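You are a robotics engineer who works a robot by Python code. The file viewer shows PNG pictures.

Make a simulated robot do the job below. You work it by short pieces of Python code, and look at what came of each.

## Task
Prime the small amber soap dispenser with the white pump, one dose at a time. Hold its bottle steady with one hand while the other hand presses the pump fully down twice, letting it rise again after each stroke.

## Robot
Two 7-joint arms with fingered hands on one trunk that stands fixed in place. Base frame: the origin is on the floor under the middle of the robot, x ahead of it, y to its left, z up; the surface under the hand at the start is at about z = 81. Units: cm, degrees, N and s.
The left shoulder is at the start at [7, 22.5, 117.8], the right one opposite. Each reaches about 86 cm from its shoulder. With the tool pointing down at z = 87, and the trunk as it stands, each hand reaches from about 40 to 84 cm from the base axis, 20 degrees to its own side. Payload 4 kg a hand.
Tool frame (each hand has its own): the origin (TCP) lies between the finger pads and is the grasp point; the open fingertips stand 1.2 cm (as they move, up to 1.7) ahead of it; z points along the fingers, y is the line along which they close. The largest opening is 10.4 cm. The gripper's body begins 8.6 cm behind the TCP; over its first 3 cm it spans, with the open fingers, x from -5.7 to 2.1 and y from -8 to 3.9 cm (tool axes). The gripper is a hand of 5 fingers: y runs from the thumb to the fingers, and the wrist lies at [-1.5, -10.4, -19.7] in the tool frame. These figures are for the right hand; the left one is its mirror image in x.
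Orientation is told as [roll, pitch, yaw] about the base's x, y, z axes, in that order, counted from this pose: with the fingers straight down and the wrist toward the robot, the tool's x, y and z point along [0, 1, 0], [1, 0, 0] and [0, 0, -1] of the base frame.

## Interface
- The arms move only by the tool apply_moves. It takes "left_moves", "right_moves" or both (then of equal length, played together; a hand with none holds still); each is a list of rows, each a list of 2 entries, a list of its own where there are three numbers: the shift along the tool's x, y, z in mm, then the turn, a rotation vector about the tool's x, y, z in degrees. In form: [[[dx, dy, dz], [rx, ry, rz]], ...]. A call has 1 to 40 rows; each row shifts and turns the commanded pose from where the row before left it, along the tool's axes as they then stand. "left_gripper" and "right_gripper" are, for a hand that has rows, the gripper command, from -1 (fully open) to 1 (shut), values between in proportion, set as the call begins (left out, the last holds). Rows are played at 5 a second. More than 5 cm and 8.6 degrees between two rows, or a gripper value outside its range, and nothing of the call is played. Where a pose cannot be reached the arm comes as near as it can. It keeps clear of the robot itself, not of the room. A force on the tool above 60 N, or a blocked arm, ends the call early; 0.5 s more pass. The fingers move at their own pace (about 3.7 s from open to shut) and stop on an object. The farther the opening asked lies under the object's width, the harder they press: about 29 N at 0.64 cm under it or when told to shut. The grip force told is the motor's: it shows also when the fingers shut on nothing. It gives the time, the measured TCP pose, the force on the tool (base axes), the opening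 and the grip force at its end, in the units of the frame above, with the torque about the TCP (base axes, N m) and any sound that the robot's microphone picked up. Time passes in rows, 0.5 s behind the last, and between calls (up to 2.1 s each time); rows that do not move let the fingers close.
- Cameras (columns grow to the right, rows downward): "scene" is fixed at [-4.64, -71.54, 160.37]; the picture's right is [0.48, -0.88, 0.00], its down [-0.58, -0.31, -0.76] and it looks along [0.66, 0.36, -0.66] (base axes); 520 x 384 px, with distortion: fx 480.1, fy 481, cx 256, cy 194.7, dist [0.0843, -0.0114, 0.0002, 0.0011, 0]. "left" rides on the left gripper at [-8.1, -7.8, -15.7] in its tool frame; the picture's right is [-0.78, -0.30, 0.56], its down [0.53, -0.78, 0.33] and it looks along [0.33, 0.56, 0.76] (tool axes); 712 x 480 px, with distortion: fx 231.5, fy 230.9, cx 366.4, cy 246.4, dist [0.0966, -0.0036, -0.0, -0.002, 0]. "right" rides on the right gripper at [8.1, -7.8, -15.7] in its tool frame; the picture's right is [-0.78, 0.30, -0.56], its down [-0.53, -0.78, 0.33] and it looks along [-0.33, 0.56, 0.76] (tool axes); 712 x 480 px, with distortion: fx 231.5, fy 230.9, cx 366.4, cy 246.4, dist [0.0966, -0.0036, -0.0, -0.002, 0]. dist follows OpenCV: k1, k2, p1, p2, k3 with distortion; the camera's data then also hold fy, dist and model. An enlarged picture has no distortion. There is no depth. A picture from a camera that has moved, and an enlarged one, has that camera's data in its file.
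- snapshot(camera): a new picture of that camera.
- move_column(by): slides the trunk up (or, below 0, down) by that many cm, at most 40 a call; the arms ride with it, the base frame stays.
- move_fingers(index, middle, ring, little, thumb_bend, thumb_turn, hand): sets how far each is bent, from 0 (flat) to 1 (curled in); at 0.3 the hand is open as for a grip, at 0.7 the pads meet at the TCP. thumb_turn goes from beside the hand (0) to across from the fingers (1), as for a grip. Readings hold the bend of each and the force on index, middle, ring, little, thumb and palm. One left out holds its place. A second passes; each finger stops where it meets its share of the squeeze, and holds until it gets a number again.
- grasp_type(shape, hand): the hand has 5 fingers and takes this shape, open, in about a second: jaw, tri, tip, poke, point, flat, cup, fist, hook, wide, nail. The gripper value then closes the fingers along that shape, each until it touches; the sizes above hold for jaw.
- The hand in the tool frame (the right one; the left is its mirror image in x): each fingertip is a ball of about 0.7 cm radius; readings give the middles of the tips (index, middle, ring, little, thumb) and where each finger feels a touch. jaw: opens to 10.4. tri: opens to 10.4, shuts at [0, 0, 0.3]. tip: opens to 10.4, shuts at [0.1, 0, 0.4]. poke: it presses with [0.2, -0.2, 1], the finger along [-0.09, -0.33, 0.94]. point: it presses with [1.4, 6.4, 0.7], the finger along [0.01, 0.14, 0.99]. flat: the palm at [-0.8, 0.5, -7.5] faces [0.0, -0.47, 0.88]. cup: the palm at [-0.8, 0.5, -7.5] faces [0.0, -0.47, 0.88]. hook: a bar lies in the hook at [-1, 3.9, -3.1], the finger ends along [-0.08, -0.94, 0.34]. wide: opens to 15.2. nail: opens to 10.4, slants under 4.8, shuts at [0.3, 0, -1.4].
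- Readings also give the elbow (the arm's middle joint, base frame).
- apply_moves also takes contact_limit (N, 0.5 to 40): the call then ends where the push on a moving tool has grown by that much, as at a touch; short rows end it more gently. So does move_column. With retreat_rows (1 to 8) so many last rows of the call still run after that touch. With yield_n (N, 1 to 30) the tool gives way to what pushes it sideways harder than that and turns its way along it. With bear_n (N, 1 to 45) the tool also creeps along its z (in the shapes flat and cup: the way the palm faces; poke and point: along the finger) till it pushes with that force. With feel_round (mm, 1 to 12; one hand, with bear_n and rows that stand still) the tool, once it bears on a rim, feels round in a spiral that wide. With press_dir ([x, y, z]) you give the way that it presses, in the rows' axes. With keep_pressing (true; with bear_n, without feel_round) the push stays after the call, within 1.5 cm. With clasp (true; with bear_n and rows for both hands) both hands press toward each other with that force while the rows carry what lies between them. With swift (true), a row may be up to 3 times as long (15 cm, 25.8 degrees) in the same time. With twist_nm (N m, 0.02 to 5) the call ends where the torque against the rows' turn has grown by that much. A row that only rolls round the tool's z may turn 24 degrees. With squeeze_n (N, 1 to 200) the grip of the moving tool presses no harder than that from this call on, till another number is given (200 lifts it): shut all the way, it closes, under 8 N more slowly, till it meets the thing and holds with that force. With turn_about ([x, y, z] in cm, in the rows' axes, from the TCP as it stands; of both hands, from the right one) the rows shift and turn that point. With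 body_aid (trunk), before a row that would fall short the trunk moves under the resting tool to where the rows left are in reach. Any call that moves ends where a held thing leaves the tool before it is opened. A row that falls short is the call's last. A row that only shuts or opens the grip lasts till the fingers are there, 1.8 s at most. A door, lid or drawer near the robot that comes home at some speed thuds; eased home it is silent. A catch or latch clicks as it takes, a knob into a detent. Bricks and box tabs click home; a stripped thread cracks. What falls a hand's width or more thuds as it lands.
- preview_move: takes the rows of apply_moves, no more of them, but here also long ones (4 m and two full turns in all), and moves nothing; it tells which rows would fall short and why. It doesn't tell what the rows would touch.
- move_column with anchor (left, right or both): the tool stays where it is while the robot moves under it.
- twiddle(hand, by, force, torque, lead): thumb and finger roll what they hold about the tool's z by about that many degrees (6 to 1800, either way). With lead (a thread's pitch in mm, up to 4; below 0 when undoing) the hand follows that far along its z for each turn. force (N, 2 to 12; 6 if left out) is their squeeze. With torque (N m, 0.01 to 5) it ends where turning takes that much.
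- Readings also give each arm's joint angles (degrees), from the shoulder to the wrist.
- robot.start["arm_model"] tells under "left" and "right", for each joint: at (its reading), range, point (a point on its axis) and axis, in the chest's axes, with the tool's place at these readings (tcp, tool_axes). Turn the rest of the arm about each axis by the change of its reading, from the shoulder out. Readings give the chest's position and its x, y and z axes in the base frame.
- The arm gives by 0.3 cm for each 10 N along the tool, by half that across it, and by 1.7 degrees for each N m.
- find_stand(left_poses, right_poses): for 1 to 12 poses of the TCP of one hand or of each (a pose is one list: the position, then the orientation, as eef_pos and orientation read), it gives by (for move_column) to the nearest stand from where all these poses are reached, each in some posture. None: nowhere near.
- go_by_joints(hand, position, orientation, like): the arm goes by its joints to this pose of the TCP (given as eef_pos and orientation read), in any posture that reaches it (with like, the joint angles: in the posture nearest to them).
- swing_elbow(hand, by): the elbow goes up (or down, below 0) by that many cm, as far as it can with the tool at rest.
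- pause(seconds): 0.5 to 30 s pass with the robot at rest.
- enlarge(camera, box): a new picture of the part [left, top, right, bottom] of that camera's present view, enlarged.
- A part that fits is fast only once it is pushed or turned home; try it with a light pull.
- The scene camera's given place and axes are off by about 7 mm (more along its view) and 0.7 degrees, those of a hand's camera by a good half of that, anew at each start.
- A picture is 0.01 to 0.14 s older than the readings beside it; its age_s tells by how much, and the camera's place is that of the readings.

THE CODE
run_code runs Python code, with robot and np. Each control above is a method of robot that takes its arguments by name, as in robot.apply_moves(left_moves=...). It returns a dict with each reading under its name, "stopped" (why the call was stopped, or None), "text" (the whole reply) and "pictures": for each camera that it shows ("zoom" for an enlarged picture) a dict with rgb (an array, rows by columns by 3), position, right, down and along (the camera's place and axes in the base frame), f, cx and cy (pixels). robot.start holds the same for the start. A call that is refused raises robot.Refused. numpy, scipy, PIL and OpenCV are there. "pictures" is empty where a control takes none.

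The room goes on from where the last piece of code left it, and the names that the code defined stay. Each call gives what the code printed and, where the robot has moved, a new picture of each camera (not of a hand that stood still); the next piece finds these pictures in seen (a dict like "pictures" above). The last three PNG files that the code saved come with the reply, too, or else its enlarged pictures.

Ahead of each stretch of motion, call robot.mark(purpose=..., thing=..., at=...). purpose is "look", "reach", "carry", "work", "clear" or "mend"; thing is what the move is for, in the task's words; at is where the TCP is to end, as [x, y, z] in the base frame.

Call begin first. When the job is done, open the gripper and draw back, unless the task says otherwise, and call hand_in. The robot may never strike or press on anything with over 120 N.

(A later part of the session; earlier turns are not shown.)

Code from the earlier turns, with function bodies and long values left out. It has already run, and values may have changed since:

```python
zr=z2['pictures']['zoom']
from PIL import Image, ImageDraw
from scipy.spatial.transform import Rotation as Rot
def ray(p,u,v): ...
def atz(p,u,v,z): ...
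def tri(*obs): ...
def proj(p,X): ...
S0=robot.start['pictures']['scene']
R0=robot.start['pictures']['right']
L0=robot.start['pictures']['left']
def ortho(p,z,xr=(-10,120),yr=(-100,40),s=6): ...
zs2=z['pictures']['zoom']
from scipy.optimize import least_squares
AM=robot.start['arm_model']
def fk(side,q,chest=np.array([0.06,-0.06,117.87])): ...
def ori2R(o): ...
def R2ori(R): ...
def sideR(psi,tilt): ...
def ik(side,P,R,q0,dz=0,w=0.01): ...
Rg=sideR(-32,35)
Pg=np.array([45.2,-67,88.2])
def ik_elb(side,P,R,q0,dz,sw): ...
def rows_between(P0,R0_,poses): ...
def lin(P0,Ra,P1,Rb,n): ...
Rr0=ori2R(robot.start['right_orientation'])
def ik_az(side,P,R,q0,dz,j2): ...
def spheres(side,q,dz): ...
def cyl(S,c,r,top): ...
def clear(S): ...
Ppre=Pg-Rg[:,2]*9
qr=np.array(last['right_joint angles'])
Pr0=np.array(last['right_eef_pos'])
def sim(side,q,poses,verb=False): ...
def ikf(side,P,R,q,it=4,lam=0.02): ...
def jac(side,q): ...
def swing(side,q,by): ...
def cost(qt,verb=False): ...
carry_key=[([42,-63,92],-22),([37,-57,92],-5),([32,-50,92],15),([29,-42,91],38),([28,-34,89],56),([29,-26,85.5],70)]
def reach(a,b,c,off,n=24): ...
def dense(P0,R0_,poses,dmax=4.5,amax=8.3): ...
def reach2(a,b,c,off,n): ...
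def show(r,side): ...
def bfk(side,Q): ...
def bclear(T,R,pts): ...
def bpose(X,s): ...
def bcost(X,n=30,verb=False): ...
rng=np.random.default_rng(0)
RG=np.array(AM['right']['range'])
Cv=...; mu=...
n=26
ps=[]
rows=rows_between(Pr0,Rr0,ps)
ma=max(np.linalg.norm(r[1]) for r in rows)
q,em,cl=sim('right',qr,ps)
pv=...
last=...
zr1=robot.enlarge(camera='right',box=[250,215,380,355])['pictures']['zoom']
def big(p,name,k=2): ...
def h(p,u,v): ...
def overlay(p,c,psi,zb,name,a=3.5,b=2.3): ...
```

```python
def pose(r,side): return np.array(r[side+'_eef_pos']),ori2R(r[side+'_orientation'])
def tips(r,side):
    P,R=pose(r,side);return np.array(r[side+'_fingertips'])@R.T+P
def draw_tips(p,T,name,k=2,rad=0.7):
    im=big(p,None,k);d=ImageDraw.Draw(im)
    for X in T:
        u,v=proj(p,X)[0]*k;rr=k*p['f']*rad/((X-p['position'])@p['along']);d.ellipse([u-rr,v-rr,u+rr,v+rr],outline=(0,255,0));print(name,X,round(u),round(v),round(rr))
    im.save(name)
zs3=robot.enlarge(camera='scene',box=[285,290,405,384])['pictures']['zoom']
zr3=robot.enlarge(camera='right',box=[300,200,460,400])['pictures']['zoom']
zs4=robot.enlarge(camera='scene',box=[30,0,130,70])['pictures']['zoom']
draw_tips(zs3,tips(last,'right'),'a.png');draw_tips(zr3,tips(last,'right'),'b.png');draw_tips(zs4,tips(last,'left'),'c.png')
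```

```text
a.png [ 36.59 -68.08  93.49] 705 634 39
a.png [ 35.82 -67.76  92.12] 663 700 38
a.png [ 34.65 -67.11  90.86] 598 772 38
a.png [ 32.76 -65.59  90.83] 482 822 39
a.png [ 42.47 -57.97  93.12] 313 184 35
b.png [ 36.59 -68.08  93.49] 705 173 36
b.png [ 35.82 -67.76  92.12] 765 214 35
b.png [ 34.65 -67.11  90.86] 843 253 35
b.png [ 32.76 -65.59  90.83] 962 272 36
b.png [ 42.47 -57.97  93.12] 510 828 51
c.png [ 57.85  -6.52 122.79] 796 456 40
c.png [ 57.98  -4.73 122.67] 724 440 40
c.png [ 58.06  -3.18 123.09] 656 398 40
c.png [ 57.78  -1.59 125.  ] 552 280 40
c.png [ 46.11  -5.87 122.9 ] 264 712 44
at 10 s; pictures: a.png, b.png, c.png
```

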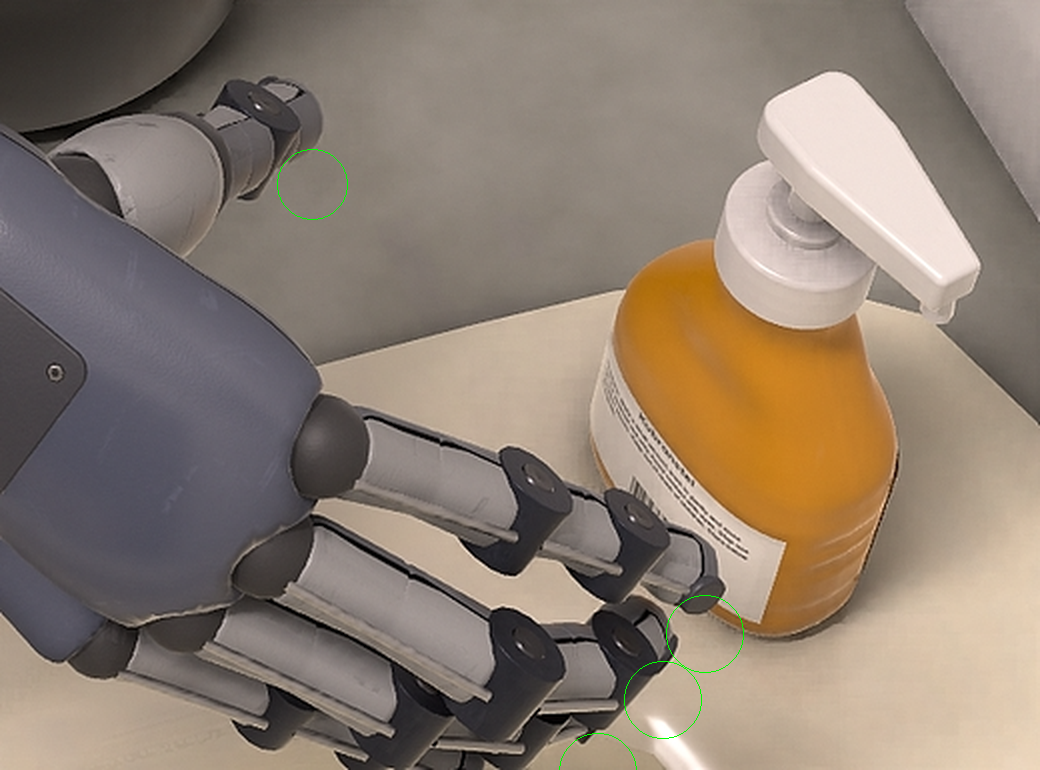

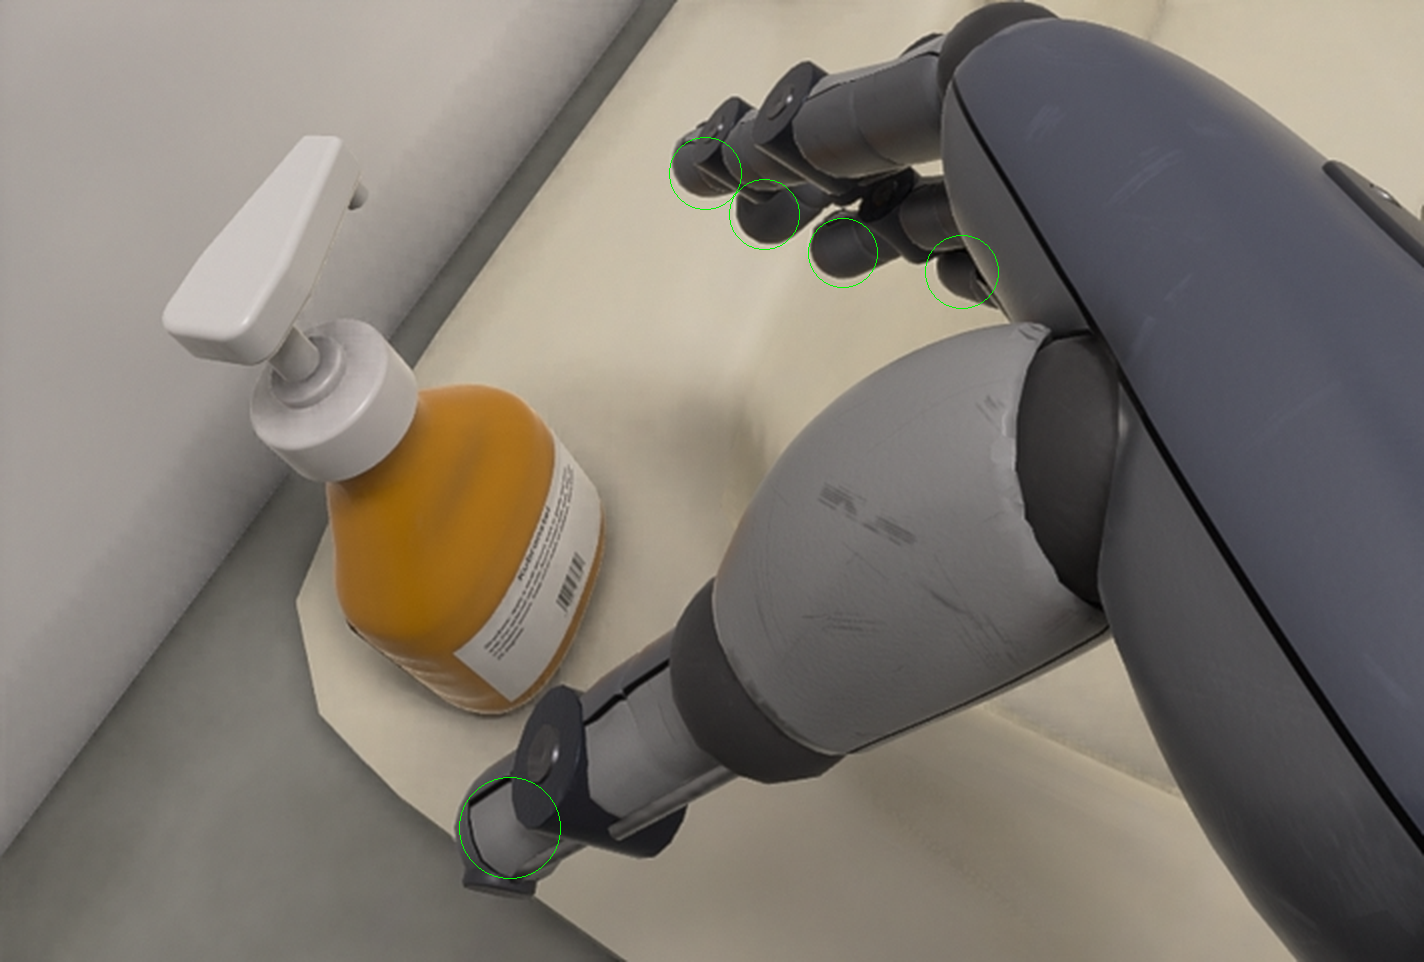

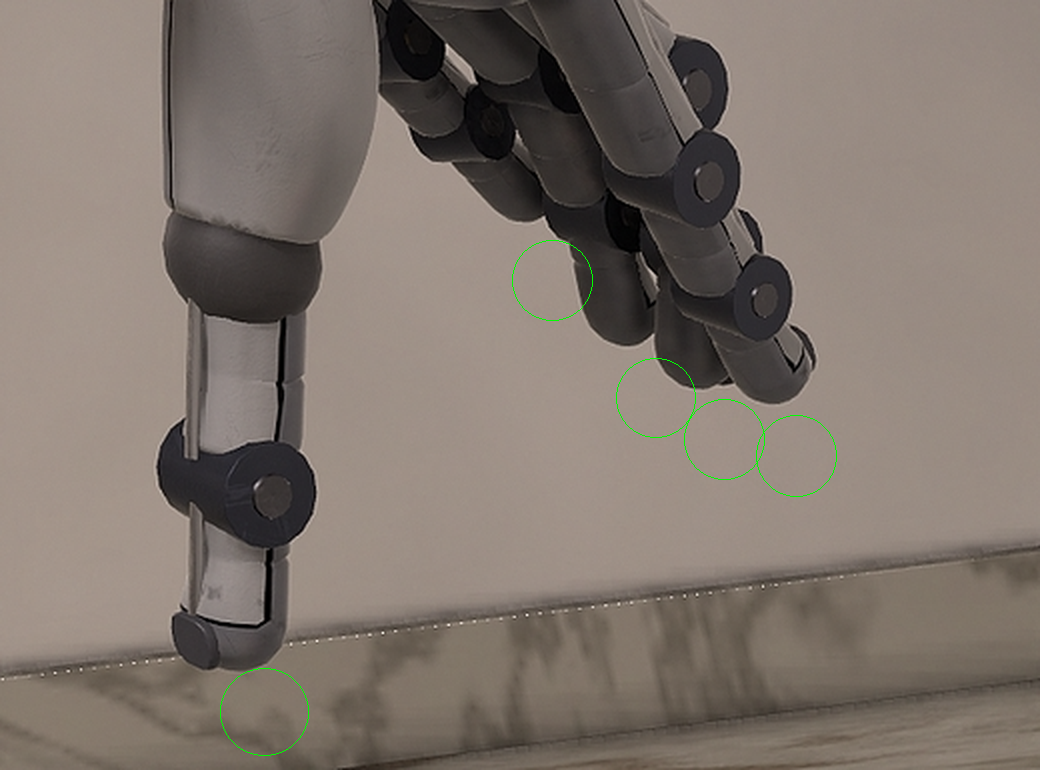

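```python
def adj(p,x):
    q=dict(p);A=np.stack([p['right'],p['down'],p['along']],1);q['position']=p['position']+A@x[:3]
    A=A@Rot.from_rotvec(np.radians(x[3:6])).as_matrix();q['right'],q['down'],q['along']=A.T;return q
TR=tips(last,'right');TL=tips(last,'left')
known_s=[(zs3,TR[4],(287,112)),(zs3,TR[0],(682,566)),(zs3,TR[1],(640,632))]+[(zs4,TL[i],uv) for i,uv in enumerate([(773,366),(697,350),(626,308),(525,186),(243,623)])]
known_r=[(zr3,TR[i],uv) for i,uv in enumerate([(706,163),(769,210),(843,247),(966,267),(508,829)])]
feat={'bar':[('r',h(zr1,953,717)),('s',h(zs2,354,574)),('r',(zr,291,313))],
'TL':[('r',h(zr1,788,816)),('r',(zr,302,232)),('s',h(zs2,306,366))],
'K':[('r',h(zr1,884,709)),('s',h(zs2,344,462)),('r',(zr,313,291))],'l':[('r',h(zr1,921,613)),('s',h(zs2,407,542))],
'hn':[('r',h(zr1,494,355)),('s',h(zs2,496,85))],'hf':[('r',h(zr1,382,347)),('s',h(zs2,585,41))],
'tn':[('r',h(zr1,624,93)),('s',h(zs2,709,293))],'tf':[('r',h(zr1,578,90)),('s',h(zs2,754,268))],
'col':[('r',h(zr1,596,437)),('s',h(zs2,540,226))]}
def perp(p,u,v,X):
    o,d=ray(p,u,v);e=X-o;return e-d*(e@d)
def res(x):
    c={'s':x[:6],'r':x[6:12]};out=[x[:3]/0.7,x[3:6]/0.7,x[6:9]/0.4,x[9:12]/0.4]
    for k,kn in (('s',known_s),('r',known_r)):
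        for p,X,(u,v) in kn: out.append(perp(adj(p,c[k]),u/2,v/2,X)/0.12)
    for i,ob in enumerate(feat.values()):
        for k,(p,u,v) in ob: out.append(perp(adj(p,c[k]),u,v,x[12+3*i:15+3*i])/0.12)
    return np.concatenate(out)
x0=np.r_[np.zeros(12),np.concatenate([tri(*[o for _,o in ob])[0] for ob in feat.values()])]
s=least_squares(res,x0);CS,CR=s.x[:6],s.x[6:12];print(CS,CR,s.cost)
FX={k:s.x[12+3*i:15+3*i] for i,k in enumerate(feat)}
for k in FX:print(k,FX[k])
d=(FX['tn']+FX['tf']-FX['hn']-FX['hf']);print('nozzle az',np.degrees(np.arctan2(d[1],d[0])))
zl=FX['TL'][2];TRc=atz(adj(zs2,CS),518/2,614/2,zl);d=TRc-FX['TL'];print('label az',np.degrees(np.arctan2(d[1],d[0])),TRc)
print('counter corner',tri((adj(S0,CS),282,115),(adj(R0,CR),305,80),(L0,417,141)))
print('jug rim',[atz(adj(R0,CR),u,v,111.5) for u,v in [(345,164),(398,212),(365,254),(340,240)]],tri((adj(S0,CS),236,173),(adj(R0,CR),313,201)))
def overlay(p,c,psi,zb,name,a=3.2,b=2.15):
    im=big(p,None);d=ImageDraw.Draw(im);t=np.linspace(0,2*np.pi,60)
    f=np.array([np.cos(np.radians(psi)),np.sin(np.radians(psi)),0]);w=np.array([f[1],-f[0],0])
    for z,aa,bb,e in ((0,a*.9,b*.86,2.6),(.7,a,b,2.6),(4.7,a,b,2.6),(10,1.5,1.5,2),(13.15,.2,.2,2)):
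        sx=np.sign(np.cos(t))*np.abs(np.cos(t))**(2/e);sy=np.sign(np.sin(t))*np.abs(np.sin(t))**(2/e)
        P=np.array([c[0],c[1],zb+z])+np.outer(sx*aa,w)+np.outer(sy*bb,f)
        d.line([tuple(x) for x in proj(p,P)*2],fill=(0,255,0))
    im.save(name)
overlay(adj(zr1,CR),FX['col'],-32,FX['col'][2]-10,'a.png');overlay(adj(zs2,CS),FX['col'],-32,FX['col'][2]-10,'b.png')
```

```text
[-0.27  0.66 -0.07 -0.43  0.45 -0.22] [ 0.22  0.1   0.12  0.02 -0.68  0.29] 8.36806912379279
bar [ 43.81 -66.63  83.52]
TL [ 46.08 -64.75  85.68]
K [ 44.25 -65.92  85.86]
l [ 43.34 -67.36  85.81]
hn [ 45.12 -66.55  95.84]
hf [ 46.73 -67.54  95.8 ]
tn [ 43.14 -70.62  95.74]
tf [ 43.86 -71.1   95.78]
col [ 45.58 -67.79  92.43]
nozzle az -122.44760022013284
label az -123.25823769699896 [ 43.02 -69.43  85.68]
counter corner (array([109.43, -19.63,  81.39]), [0.18, 0.24, 0.06])
jug rim [array([ 55.81, -40.73, 111.5 ]), array([ 54.85, -51.35, 111.5 ]), array([ 44.76, -48.62, 111.5 ]), array([ 44.45, -44.82, 111.5 ])] (array([ 47.88, -39.75, 110.29]), [0.07, 0.07])
at 10 s; pictures: a.png, b.png
```

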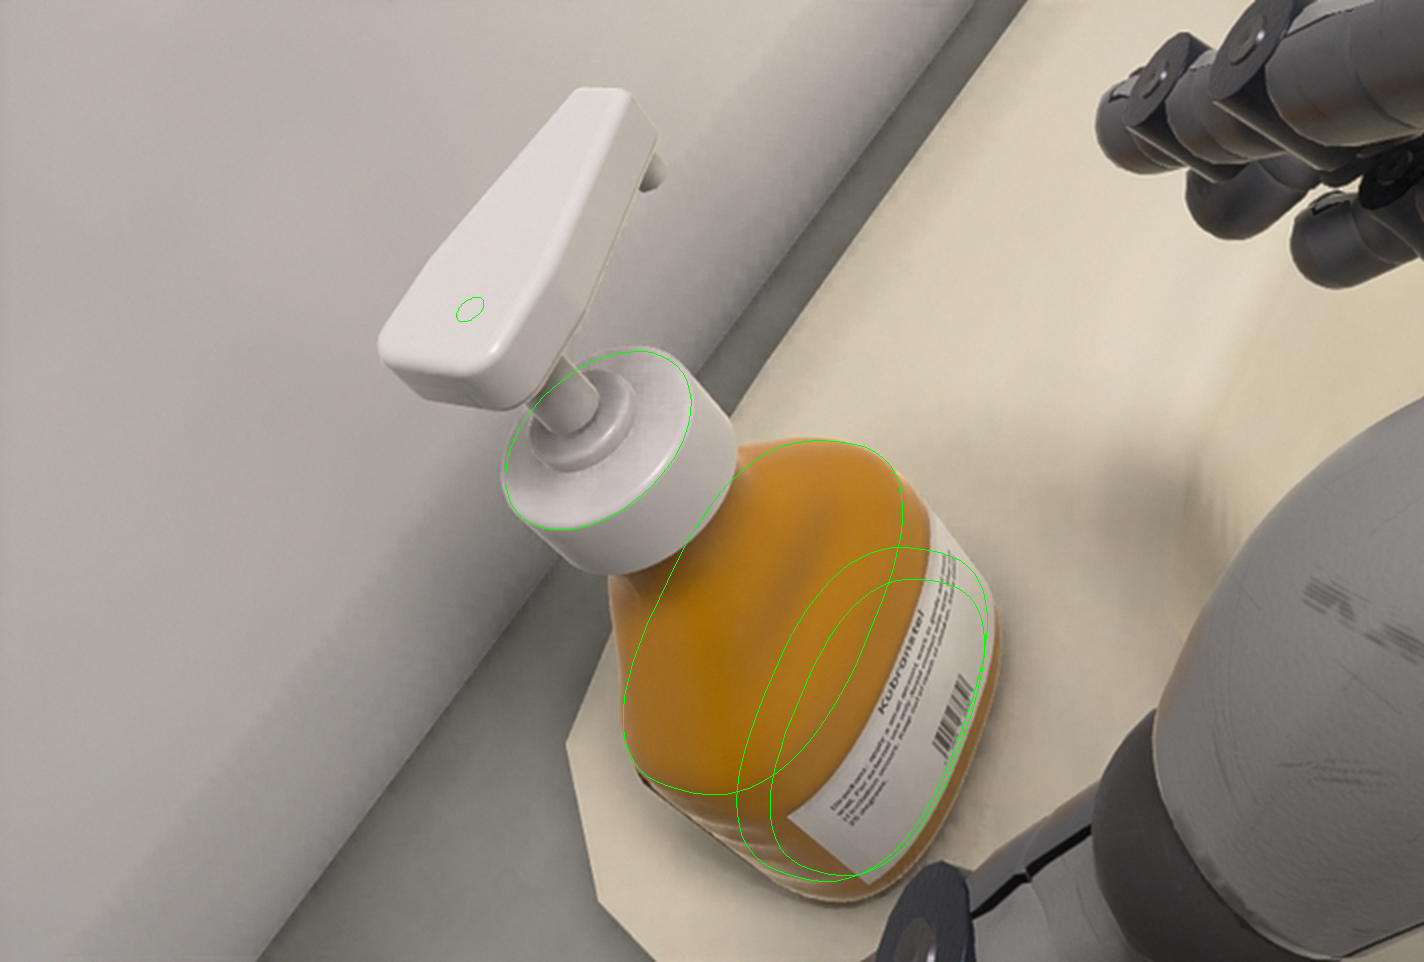

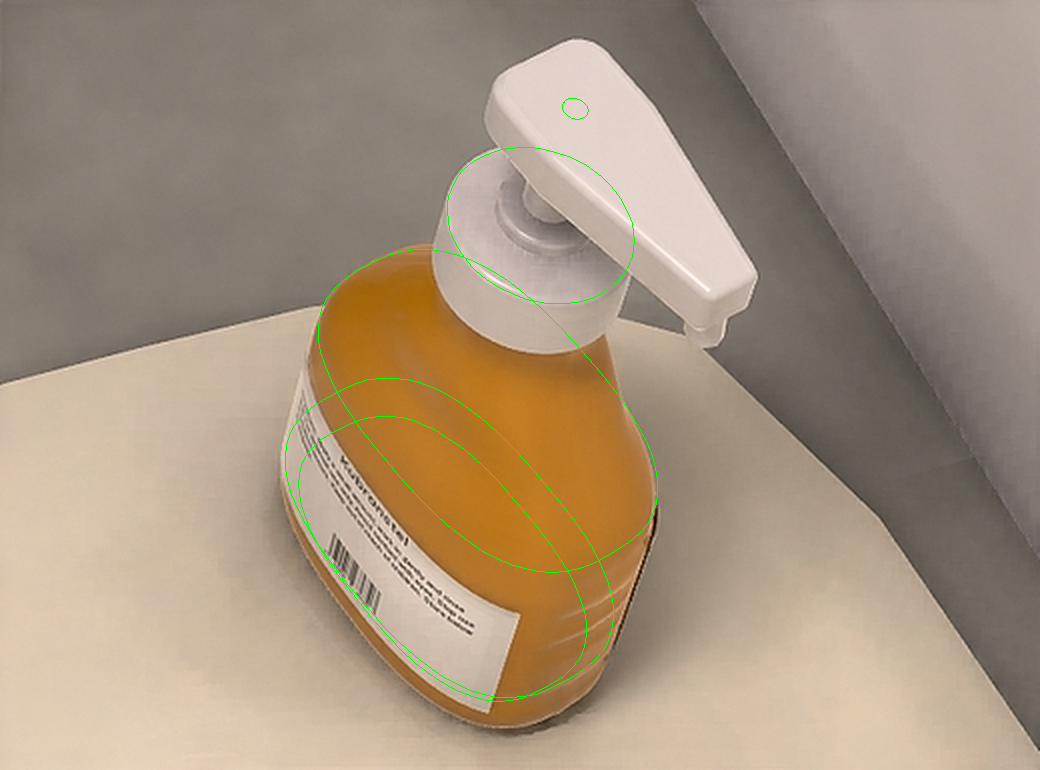

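```python
Rg=sideR(-32.5,35);Pg=np.array([45.26,-67.59,85.95])
P,R=pose(last,'right')
def ease(P0,Ra,P1,Rb,n,k=0.6):
    rv=Rot.from_matrix(Ra.T@Rb).as_rotvec();out=[]
    for t in np.arange(1,n+1)/n:
        s=(1-k)*t+k*(3*t*t-2*t**3);out.append((np.array(P0)+(np.array(P1)-P0)*s,Ra@Rot.from_rotvec(rv*s).as_matrix()))
    return out
ps=ease(P,R,Pg,Rg,10)
print(sim('right',np.array(last['right_joint angles']),ps))
robot.mark(purpose='reach',thing='amber soap dispenser bottle',at=Pg.tolist())
last=robot.apply_moves(right_moves=rows_between(P,R,ps),contact_limit=5);show(last,'right')
zr5=robot.enlarge(camera='right',box=[180,170,460,400])['pictures']['zoom']
zs5=robot.enlarge(camera='scene',box=[310,285,430,384])['pictures']['zoom']
overlay(adj(zr5,CR),FX['col'],-32,FX['col'][2]-10,'a.png');overlay(adj(zs5,CS),FX['col'],-32,FX['col'][2]-10,'b.png')
```

```text
(array([  6.74,  38.76, -18.49,  52.79, 149.98,  53.83,  -1.07]), np.float64(0.0), array([ 3.28,  7.45, 12.05,  5.94, -0.98]))
stopped None t 14.5
time_s: 14.5
right_eef_pos: [45.18, -67.69, 86.2]
right_orientation: [55.0, 0.0, -122.4]
right_wrist_force: [-0.5, -0.2, -0.2]
right_torque: [-0.03, 0.0, -0.04]
right_width: 10.36
right_grasp_force: 0.1
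right_shape: jaw
right_bend: [0.3, 0.3, 0.3, 0.3, 0.3, 0.97]
right_finger forces: [0.0, 0.0, 0.0, 0.1, 0.0, 0.0]
right_fingertips: [[0.54, 5.78, 0.28], [-1.06, 5.92, 0.39], [-2.86, 5.99, 0.02], [-4.26, 5.7, -1.94], [0.02, -5.91, 0.19]]
right_joint angles: [6.0, 35.5, -11.1, 52.2, 145.1, 51.6, -4.4]
right_elbow: [11.91, -41.29, 112.81]
right joints allow a turn about the tool's z of: [170.0, -80.0]
trunk travel left (down, up): [-89.3, 4.7]
chest position: [-0.05, -0.07, 139.89]
chest axes: [[1.0, 0.0, -0.0003], [0.0, 1.0, 0.0002], [0.0003, -0.0002, 1.0]]
at 14 s; pictures: scene, right, a.png, b.png
```

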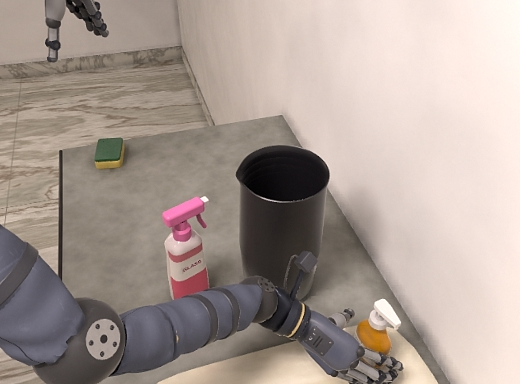

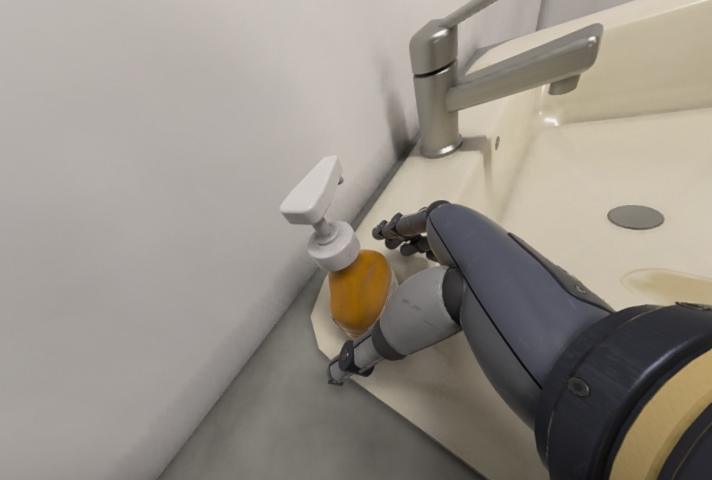

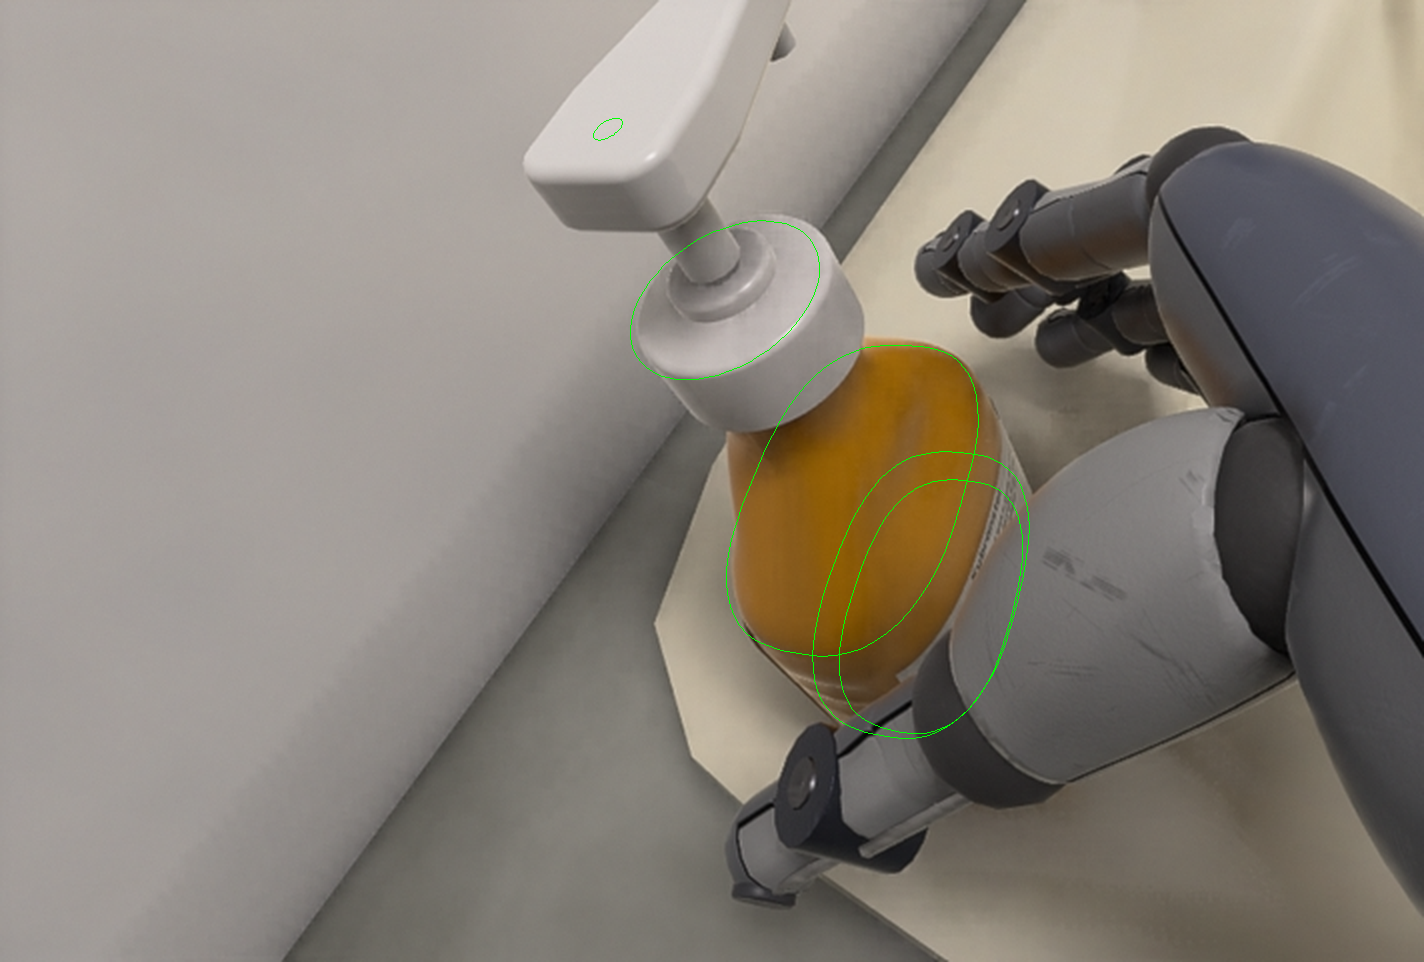

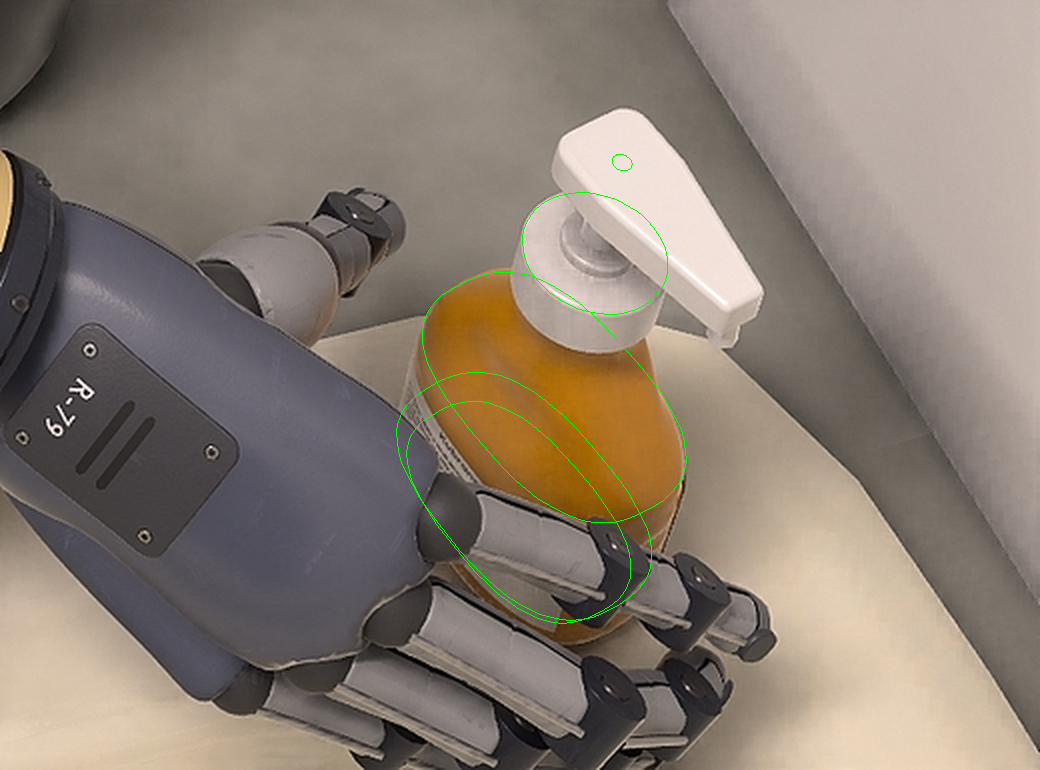

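```python
P,R=pose(last,'right')
Z=[[0,0,0],[0,0,0]]
robot.mark(purpose='reach',thing='amber soap dispenser bottle',at=P.tolist())
last=robot.apply_moves(right_moves=[Z],right_gripper=1,squeeze_n=15);show(last,'right')
zr6=robot.enlarge(camera='right',box=[180,140,460,370])['pictures']['zoom']
zs6=robot.enlarge(camera='scene',box=[310,285,430,384])['pictures']['zoom']
overlay(adj(zr6,CR),FX['col'],-32,FX['col'][2]-10,'a.png');overlay(adj(zs6,CS),FX['col'],-32,FX['col'][2]-10,'b.png')
```

```text
stopped None t 16.8
time_s: 16.8
right_eef_pos: [45.14, -67.7, 86.21]
right_orientation: [55.0, 0.0, -122.4]
right_wrist_force: [-0.2, -0.6, 0.1]
right_mean force: [-0.07, -0.16, 0.08]
right_torque: [0.02, 0.03, 0.01]
right_width: 5.78
right_grasp_force: 15.0
right_shape: jaw
right_bend: [0.46, 0.46, 0.51, 0.51, 0.5, 1.0]
right_finger forces: [8.1, 5.2, 0.4, 0.0, 13.6, 0.1]
right_fingertips: [[0.56, 3.79, 0.39], [-1.09, 3.8, 0.39], [-2.72, 3.3, -0.05], [-4.38, 3.41, -1.18], [0.01, -3.48, 0.31]]
right_touch: [[0.55, 3.38, 0.36], [-1.1, 3.45, 0.39], [-2.42, 2.93, 0.46], -, [0.02, -2.98, 0.23]]
right_joint angles: [5.9, 35.6, -11.1, 52.3, 145.2, 51.6, -4.5]
right_elbow: [11.61, -41.28, 113.06]
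right joints allow a turn about the tool's z of: [170.0, -80.0]
trunk travel left (down, up): [-89.3, 4.7]
chest position: [-0.09, -0.09, 139.89]
chest axes: [[1.0, 0.0, 0.0], [0.0, 1.0, 0.0004], [0.0, -0.0004, 1.0]]
at 17 s; pictures: scene, right, a.png, b.png
```

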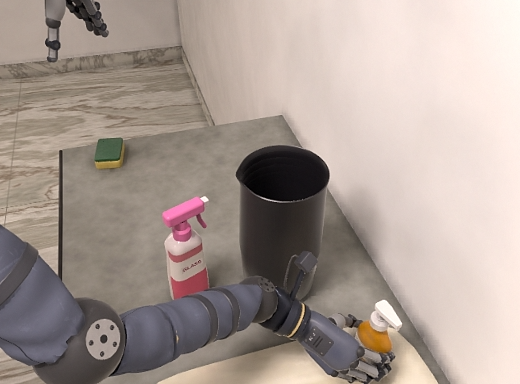

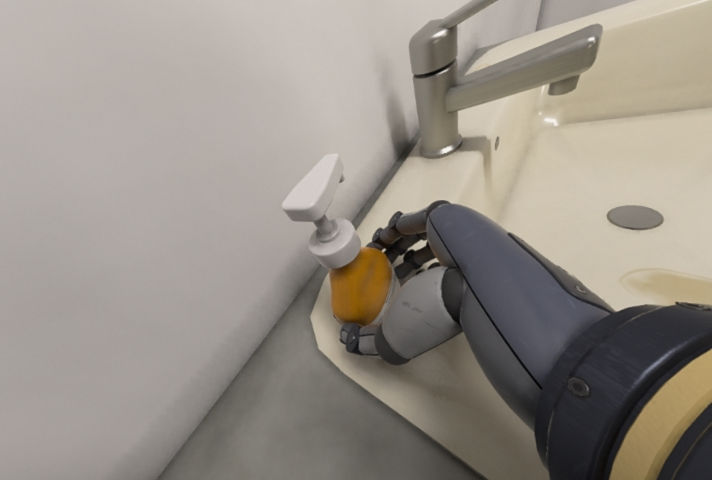

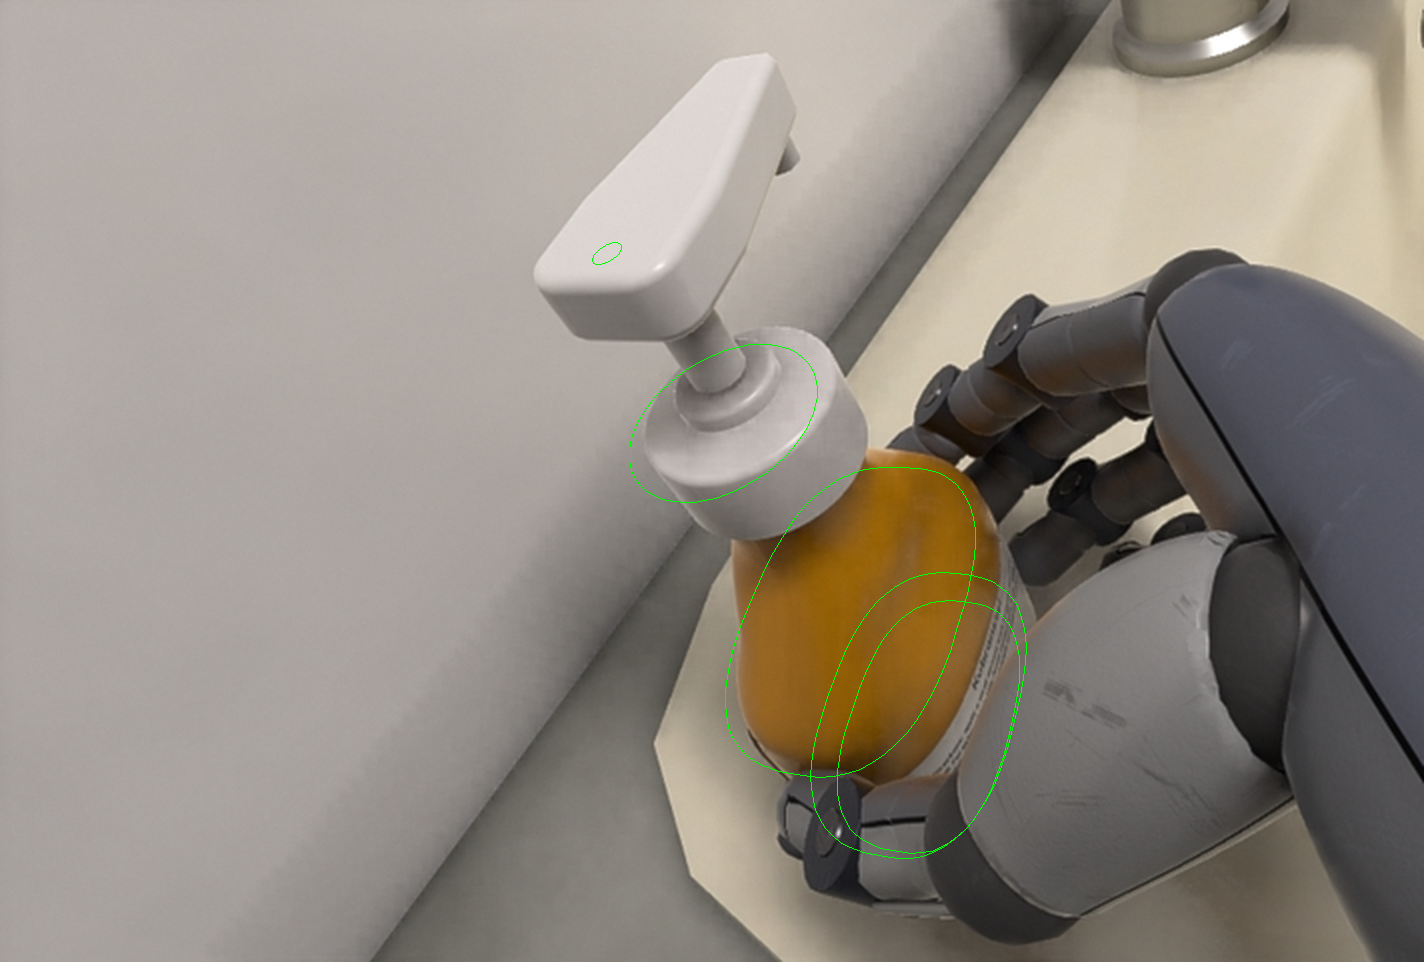

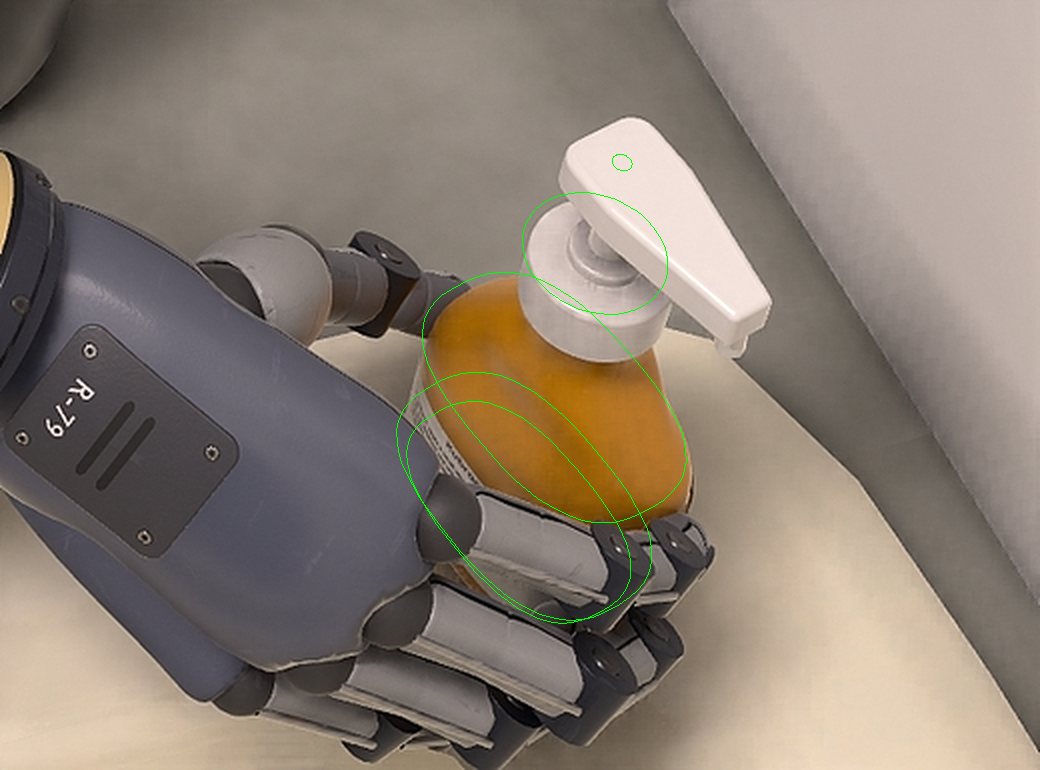

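```python
from scipy.interpolate import CubicSpline, PchipInterpolator
HOME=pose(last,'right');grip0=last
def spline(keys,n,k=0.7):
    K=np.array(keys,float);d=np.r_[0,np.cumsum(np.linalg.norm(np.diff(K*[1,1,1,0.2],axis=0),axis=1))]
    cs=PchipInterpolator(d/d[-1],K);out=[]
    for t in np.arange(1,n+1)/n:
        x=cs((1-k)*t+k*(3*t*t-2*t**3));out.append((x[:3],sideR(x[3],35)))
    return out
P,R=HOME
keys=[list(P)+[-32.4],[44.2,-67,89.3,-31],[37,-60,91,-8],[31,-50,91,17],[28,-41,91,40],[27.8,-33,90.3,58],[28.8,-27,88.6,69],[29,-26,86.8,70]]
ps=spline(keys,24);rows=rows_between(P,R,ps)
print(max(np.linalg.norm(r[0]) for r in rows),max(np.linalg.norm(r[1]) for r in rows))
np.set_printoptions(precision=1)
print(sim('right',np.array(last['right_joint angles']),ps,True))
print(robot.preview_move(right_moves=rows)['text'])
PL,RL=pose(last,'left')
for yaw in (-55,-70,-85):
    RLp=ori2R([0,-19,yaw]);pl=[(PL,RL)]*24+lin(PL,RL,[29.5,-25.5,100],RLp,12)+lin([29.5,-25.5,100],RLp,[29.5,-25.5,93.5],RLp,4)
    pr=ps+[(np.array([29,-26,85.5]),ps[-1][1])]*16
    print(yaw,robot.preview_move(right_moves=rows_between(P,R,pr),left_moves=rows_between(PL,RL,pl))['text'].split('\n')[0],sim('left',np.array(last['left_joint angles']),pl[24:]))
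```

```text
28.621149359837236 6.8240686190157405
[ 44.9 -67.6  87.2] [  3.1  37.   -9.9  57.7 147.7  53.8  -6.9] 0.0 [ 3.5  8.4 11.9  6.1  0.3]
[ 44.6 -67.3  88.6] [  0.3  38.4  -8.8  62.9 149.7  55.8  -8.7] 0.0 [ 3.7  8.7 11.8  6.5  1.6]
[ 44.  -66.9  89.4] [ -2.7  39.6  -8.   67.3 151.   56.9  -9.6] 0.0 [ 4.   8.7 11.8  7.1  2.5]
[ 43.1 -66.1  89.9] [ -7.   41.1  -7.2  72.1 151.5  56.7  -9.5] 0.0 [ 4.7  9.1 11.7  8.2  3. ]
[ 41.7 -64.8  90.4] [-13.3  43.1  -6.2  77.9 151.4  55.1  -8.4] 0.0 [ 6.2 10.1 11.8  9.6  3.4]
[ 39.9 -63.1  90.7] [-20.9  45.3  -5.   83.6 149.6  52.   -6.1] 0.0 [ 6.5 11.9 12.1 11.5  3.8]
[ 38.  -61.2  91. ] [-28.6  47.1  -3.5  88.2 145.8  48.   -2.7] 0.0 [ 6.8 13.6 12.9 13.7  4. ]
[ 36.4 -59.2  91. ] [-34.8  47.9  -2.1  91.4 140.5  44.2   0.9] 0.0 [ 7.6 14.  13.9 15.8  4.1]
[ 34.9 -57.1  91. ] [-40.1  47.9  -0.9  94.  134.1  40.8   4.8] 0.01 [ 8.7 13.5 15.4 18.   4.1]
[ 33.4 -54.7  91. ] [-44.8  47.6  -0.   96.1 126.6  37.6   9.1] 0.01 [10.2 12.2 17.  20.4  4.1]
[ 32.  -52.2  91. ] [-48.7  47.4   0.4  97.7 117.9  34.7  14.2] 0.01 [12.  11.2 18.8 22.8  4.1]
[ 30.8 -49.6  91. ] [-51.9  48.1  -0.2  98.8 108.5  32.8  20.5] 0.01 [11.9 10.7 20.7 25.2  4.1]
[ 29.7 -47.   91. ] [-54.4  50.1  -2.2  99.5  98.7  32.5  27.8] 0.01 [11.3 10.8 22.8 27.6  4.1]
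[ 28.7 -44.4  91. ] [-55.8  53.1  -5.3 100.   90.3  33.5  34.2] 0.01 [11.  11.2 24.8 30.   4.1]
[ 28.1 -41.8  91. ] [-55.9  55.8  -8.6 100.4  83.7  34.3  38.1] 0.01 [10.8 10.3 26.7 32.1  4.1]
[ 27.9 -39.2  91. ] [-54.4  57.9 -12.  100.8  78.7  34.1  40.3] 0.0 [10.8  7.8 28.7 33.6  4. ]
[ 27.8 -36.7  90.8] [-51.9  59.4 -15.6 101.   73.9  33.3  41.9] 0.0 [11.2  5.5 30.8 35.1  3.8]
[ 27.8 -34.3  90.5] [-48.9  60.2 -19.2 101.1  69.7  32.   43.1] 0.0 [12.   3.7 32.9 36.5  3.5]
[ 27.8 -32.1  90.2] [-45.6  60.5 -22.5 101.2  66.   30.4  44. ] 0.0 [12.6  2.6 34.2 37.6  3.2]
[ 28.2 -29.9  89.8] [-41.5  60.4 -26.  101.   62.4  28.3  45.1] 0.0 [12.9  2.  34.3 38.5  2.8]
[ 28.5 -28.2  89.2] [-37.5  59.7 -29.2 100.4  59.3  26.5  46.1] 0.0 [13.3  2.1 34.5 39.2  2.3]
[ 28.8 -27.   88.6] [-34.6  58.8 -31.6  99.4  57.3  25.3  46.9] 0.0 [13.7  2.  34.6 39.7  1.7]
[ 28.9 -26.4  87.7] [-32.1  57.5 -33.7  97.6  55.4  25.1  47.8] 0.0 [13.8  1.9 34.7 40.1  0.8]
[ 29.  -26.   86.8] [-30.2  56.3 -35.5  95.7  54.   25.3  48.8] 0.0 [13.9  1.8 34.8 40.3 -0.1]
(array([-30.2,  56.3, -35.5,  95.7,  54. ,  25.3,  48.8]), np.float64(0.01), array([ 3.5,  1.8, 11.7,  6.1, -0.1]))
every row is in reach
right fingertips at the last pose, as now bent (base frame): [[32.9, -26.6, 87.0], [32.6, -27.5, 85.6], [31.7, -28.5, 84.5], [31.1, -30.4, 83.9], [25.9, -24.5, 86.5]]
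-55 every row is in reach (array([  49.9,   -6.9, -115.6,   90.7,  -10.1,  -55.1,   84.4]), np.float64(0.0), array([15.5,  2.1, 48.2, 41.1,  6.9]))
-70 every row is in reach (array([  49. ,   -1.8, -109.8,   90. ,   -3.4,  -37.4,   65.5]), np.float64(0.0), array([15.1,  1.5, 47.5, 41. ,  6.9]))
-85 every row is in reach (array([  53.2,   -1.2, -109.8,   86.1,   16.5,  -21.2,   42.6]), np.float64(0.0), array([15.1,  1.4, 47.2, 41. ,  6.9]))
at 17 s; pictures: scene
```

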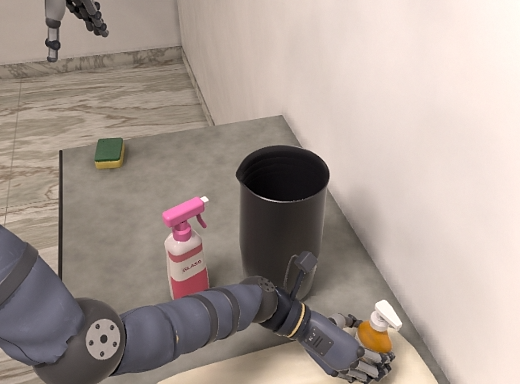

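```python
keys=[list(P)+[-32.4],[44.2,-67,89.3,-31],[37,-60,90.5,-8],[31,-50,90.5,17],[27.8,-41,90.5,41],[26.8,-33,90,59],[27.3,-26.6,88.5,71],[27.5,-25.5,86.8,72]]
ps=spline(keys,24);rows=rows_between(P,R,ps)
pv=robot.preview_move(right_moves=rows)['text'];print(pv)
RLp=ori2R([0,-19,-70]);pl=[(PL,RL)]*24+lin(PL,RL,[28,-25,100],RLp,12)+lin([28,-25,100],RLp,[28,-25,93.5],RLp,4)
pv2=robot.preview_move(right_moves=rows_between(P,R,ps+[(np.array([27.5,-25.5,85.5]),ps[-1][1])]*16),left_moves=rows_between(PL,RL,pl))['text'];print(pv2.split('\n')[0])
if pv.startswith('every') and pv2.startswith('every'):
    robot.mark(purpose='carry',thing='amber soap dispenser, to where both hands reach it',at=[27.5,-25.5,85.5])
    last=robot.apply_moves(right_moves=rows);show(last,'right')
    if last['stopped'] is None and abs(last['right_width']-5.78)<0.3:
        P1,R1_=pose(last,'right')
        last=robot.apply_moves(right_moves=rows_between(P1,R1_,lin(P1,R1_,P1-[0,0,3],R1_,20)),contact_limit=2.5);show(last,'right')
```

```text
every row is in reach
right fingertips at the last pose, as now bent (base frame): [[31.4, -26.0, 86.9], [31.1, -26.9, 85.6], [30.3, -27.9, 84.5], [29.8, -29.8, 83.8], [24.4, -24.1, 86.5]]
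every row is in reach
stopped None t 22.1
time_s: 22.1
right_eef_pos: [27.77, -25.57, 86.62]
right_orientation: [54.9, -0.1, -18.1]
right_wrist_force: [-0.6, 0.0, -1.5]
right_torque: [-0.05, 0.01, 0.01]
right_width: 5.68
right_grasp_force: 14.3
right_shape: jaw
right_bend: [0.47, 0.46, 0.52, 0.51, 0.5, 1.0]
right_finger forces: [7.8, 4.9, 0.8, 0.0, 13.7, 0.0]
right_fingertips: [[0.56, 3.79, 0.39], [-1.09, 3.8, 0.39], [-2.84, 3.01, 0.02], [-4.38, 3.41, -1.18], [-0.05, -3.54, 0.3]]
right_touch: [[0.51, 3.22, 0.4], [-1.06, 3.28, 0.54], [-2.52, 2.78, 0.33], -, [-0.03, -2.98, 0.32]]
right_joint angles: [-30.2, 56.1, -36.8, 94.7, 50.1, 26.5, 51.1]
right_elbow: [-1.19, -49.0, 122.31]
right joints allow a turn about the tool's z of: [20.0, -290.0]
trunk travel left (down, up): [-89.3, 4.7]
chest position: [-0.06, -0.07, 139.92]
chest axes: [[1.0, 0.0, -0.0002], [0.0, 1.0, 0.0002], [0.0002, -0.0002, 1.0]]
stopped stopped in row 11 (right hand): the force on the tool changed by as much as was asked; the commanded pose now lies on the row's line, as far along as the tool got t 24.9
time_s: 24.9
right_eef_pos: [27.7, -25.37, 85.41]
right_orientation: [54.9, -0.1, -18.1]
right_wrist_force: [0.2, 0.4, 0.9]
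right_torque: [-0.03, -0.01, 0.02]
right_width: 5.58
right_grasp_force: 15.0
right_shape: jaw
right_bend: [0.46, 0.46, 0.52, 0.51, 0.52, 1.0]
right_finger forces: [8.1, 5.3, 0.8, 0.0, 14.0, 0.0]
right_fingertips: [[0.56, 3.79, 0.39], [-1.09, 3.8, 0.39], [-2.84, 3.01, 0.02], [-4.38, 3.41, -1.18], [0.05, -3.55, 0.29]]
right_touch: [[0.54, 3.3, 0.42], [-1.1, 3.34, 0.55], [-2.54, 2.74, 0.44], -, [0.13, -3.0, 0.31]]
right_joint angles: [-28.1, 54.6, -38.8, 91.7, 48.4, 27.5, 52.5]
right_elbow: [-0.91, -48.69, 121.35]
right joints allow a turn about the tool's z of: [20.0, -290.0]
trunk travel left (down, up): [-89.4, 4.6]
chest position: [-0.08, -0.06, 139.92]
chest axes: [[1.0, 0.0, -0.0001], [0.0, 1.0, 0.0001], [0.0001, -0.0001, 1.0]]
stopped in row 11 (right hand): the force on the tool changed by as much as was asked; the commanded pose now lies on the row's line, as far along as the tool got
at 25 s; pictures: scene, right
```

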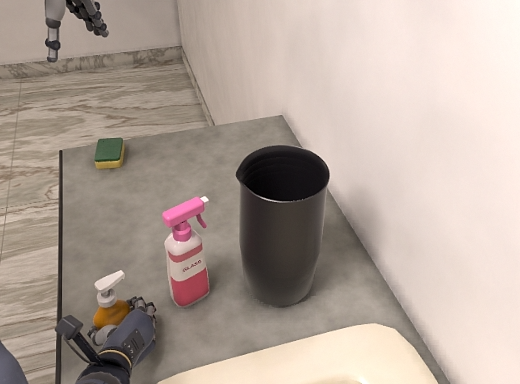

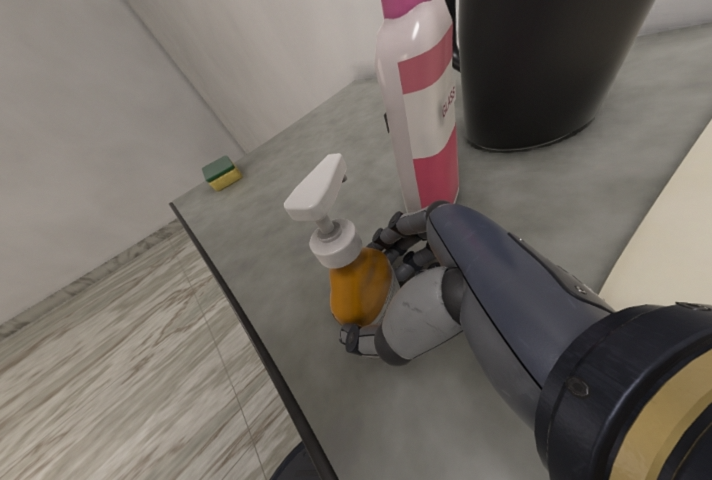

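```python
np.set_printoptions(precision=2)
PLACE=pose(last,'right')
top_t=HOME[1].T@(np.array([45.58,-67.79,95.8])-HOME[0])+[0,0.3,0]
TOP=PLACE[0]+PLACE[1]@top_t;print(top_t,TOP)
zr7=robot.enlarge(camera='right',box=[250,130,400,290])['pictures']['zoom']
zs7=robot.enlarge(camera='scene',box=[60,255,170,345])['pictures']['zoom']
overlay(adj(zr7,CR),TOP,72,TOP[2]-13.37,'a.png');overlay(adj(zs7,CS),TOP,72,TOP[2]-13.37,'b.png')
robot.mark(purpose='reach',thing='white pump of the amber soap dispenser',at=(TOP+[0,0,1]).tolist())
last=robot.grasp_type(shape='poke',hand='left');show(last,'left')
```

```text
[ 8.1   0.14 -5.16] [ 27.95 -24.99  95.  ]
stopped None t 26.5
time_s: 26.5
left_eef_pos: [52.04, -5.88, 123.12]
left_orientation: [0.0, 0.0, 0.0]
left_wrist_force: [-1.3, 0.1, 0.9]
left_torque: [0.0, 0.0, -0.01]
left_width: 0.0
left_grasp_force: 0.0
left_shape: poke
left_bend: [0.7, 0.9, 0.92, 0.92, 1.0, 0.9]
left_finger forces: [0.0, 0.1, 0.1, 0.0, 0.1, 0.0]
left_fingertips: [[-0.13, 0.13, 0.29], [0.86, -0.5, -4.13], [2.5, -0.74, -4.96], [3.82, -0.97, -5.49], [-1.32, 0.09, -3.59]]
left_joint angles: [78.8, 8.1, -73.2, 100.6, 43.4, -103.0, 79.4]
left_elbow: [39.31, 25.41, 134.29]
trunk travel left (down, up): [-89.4, 4.6]
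chest position: [-0.09, -0.05, 139.92]
chest axes: [[1.0, 0.0, 0.0], [0.0, 1.0, 0.0001], [0.0, -0.0001, 1.0]]
at 26 s; pictures: scene, left, a.png, b.png
```

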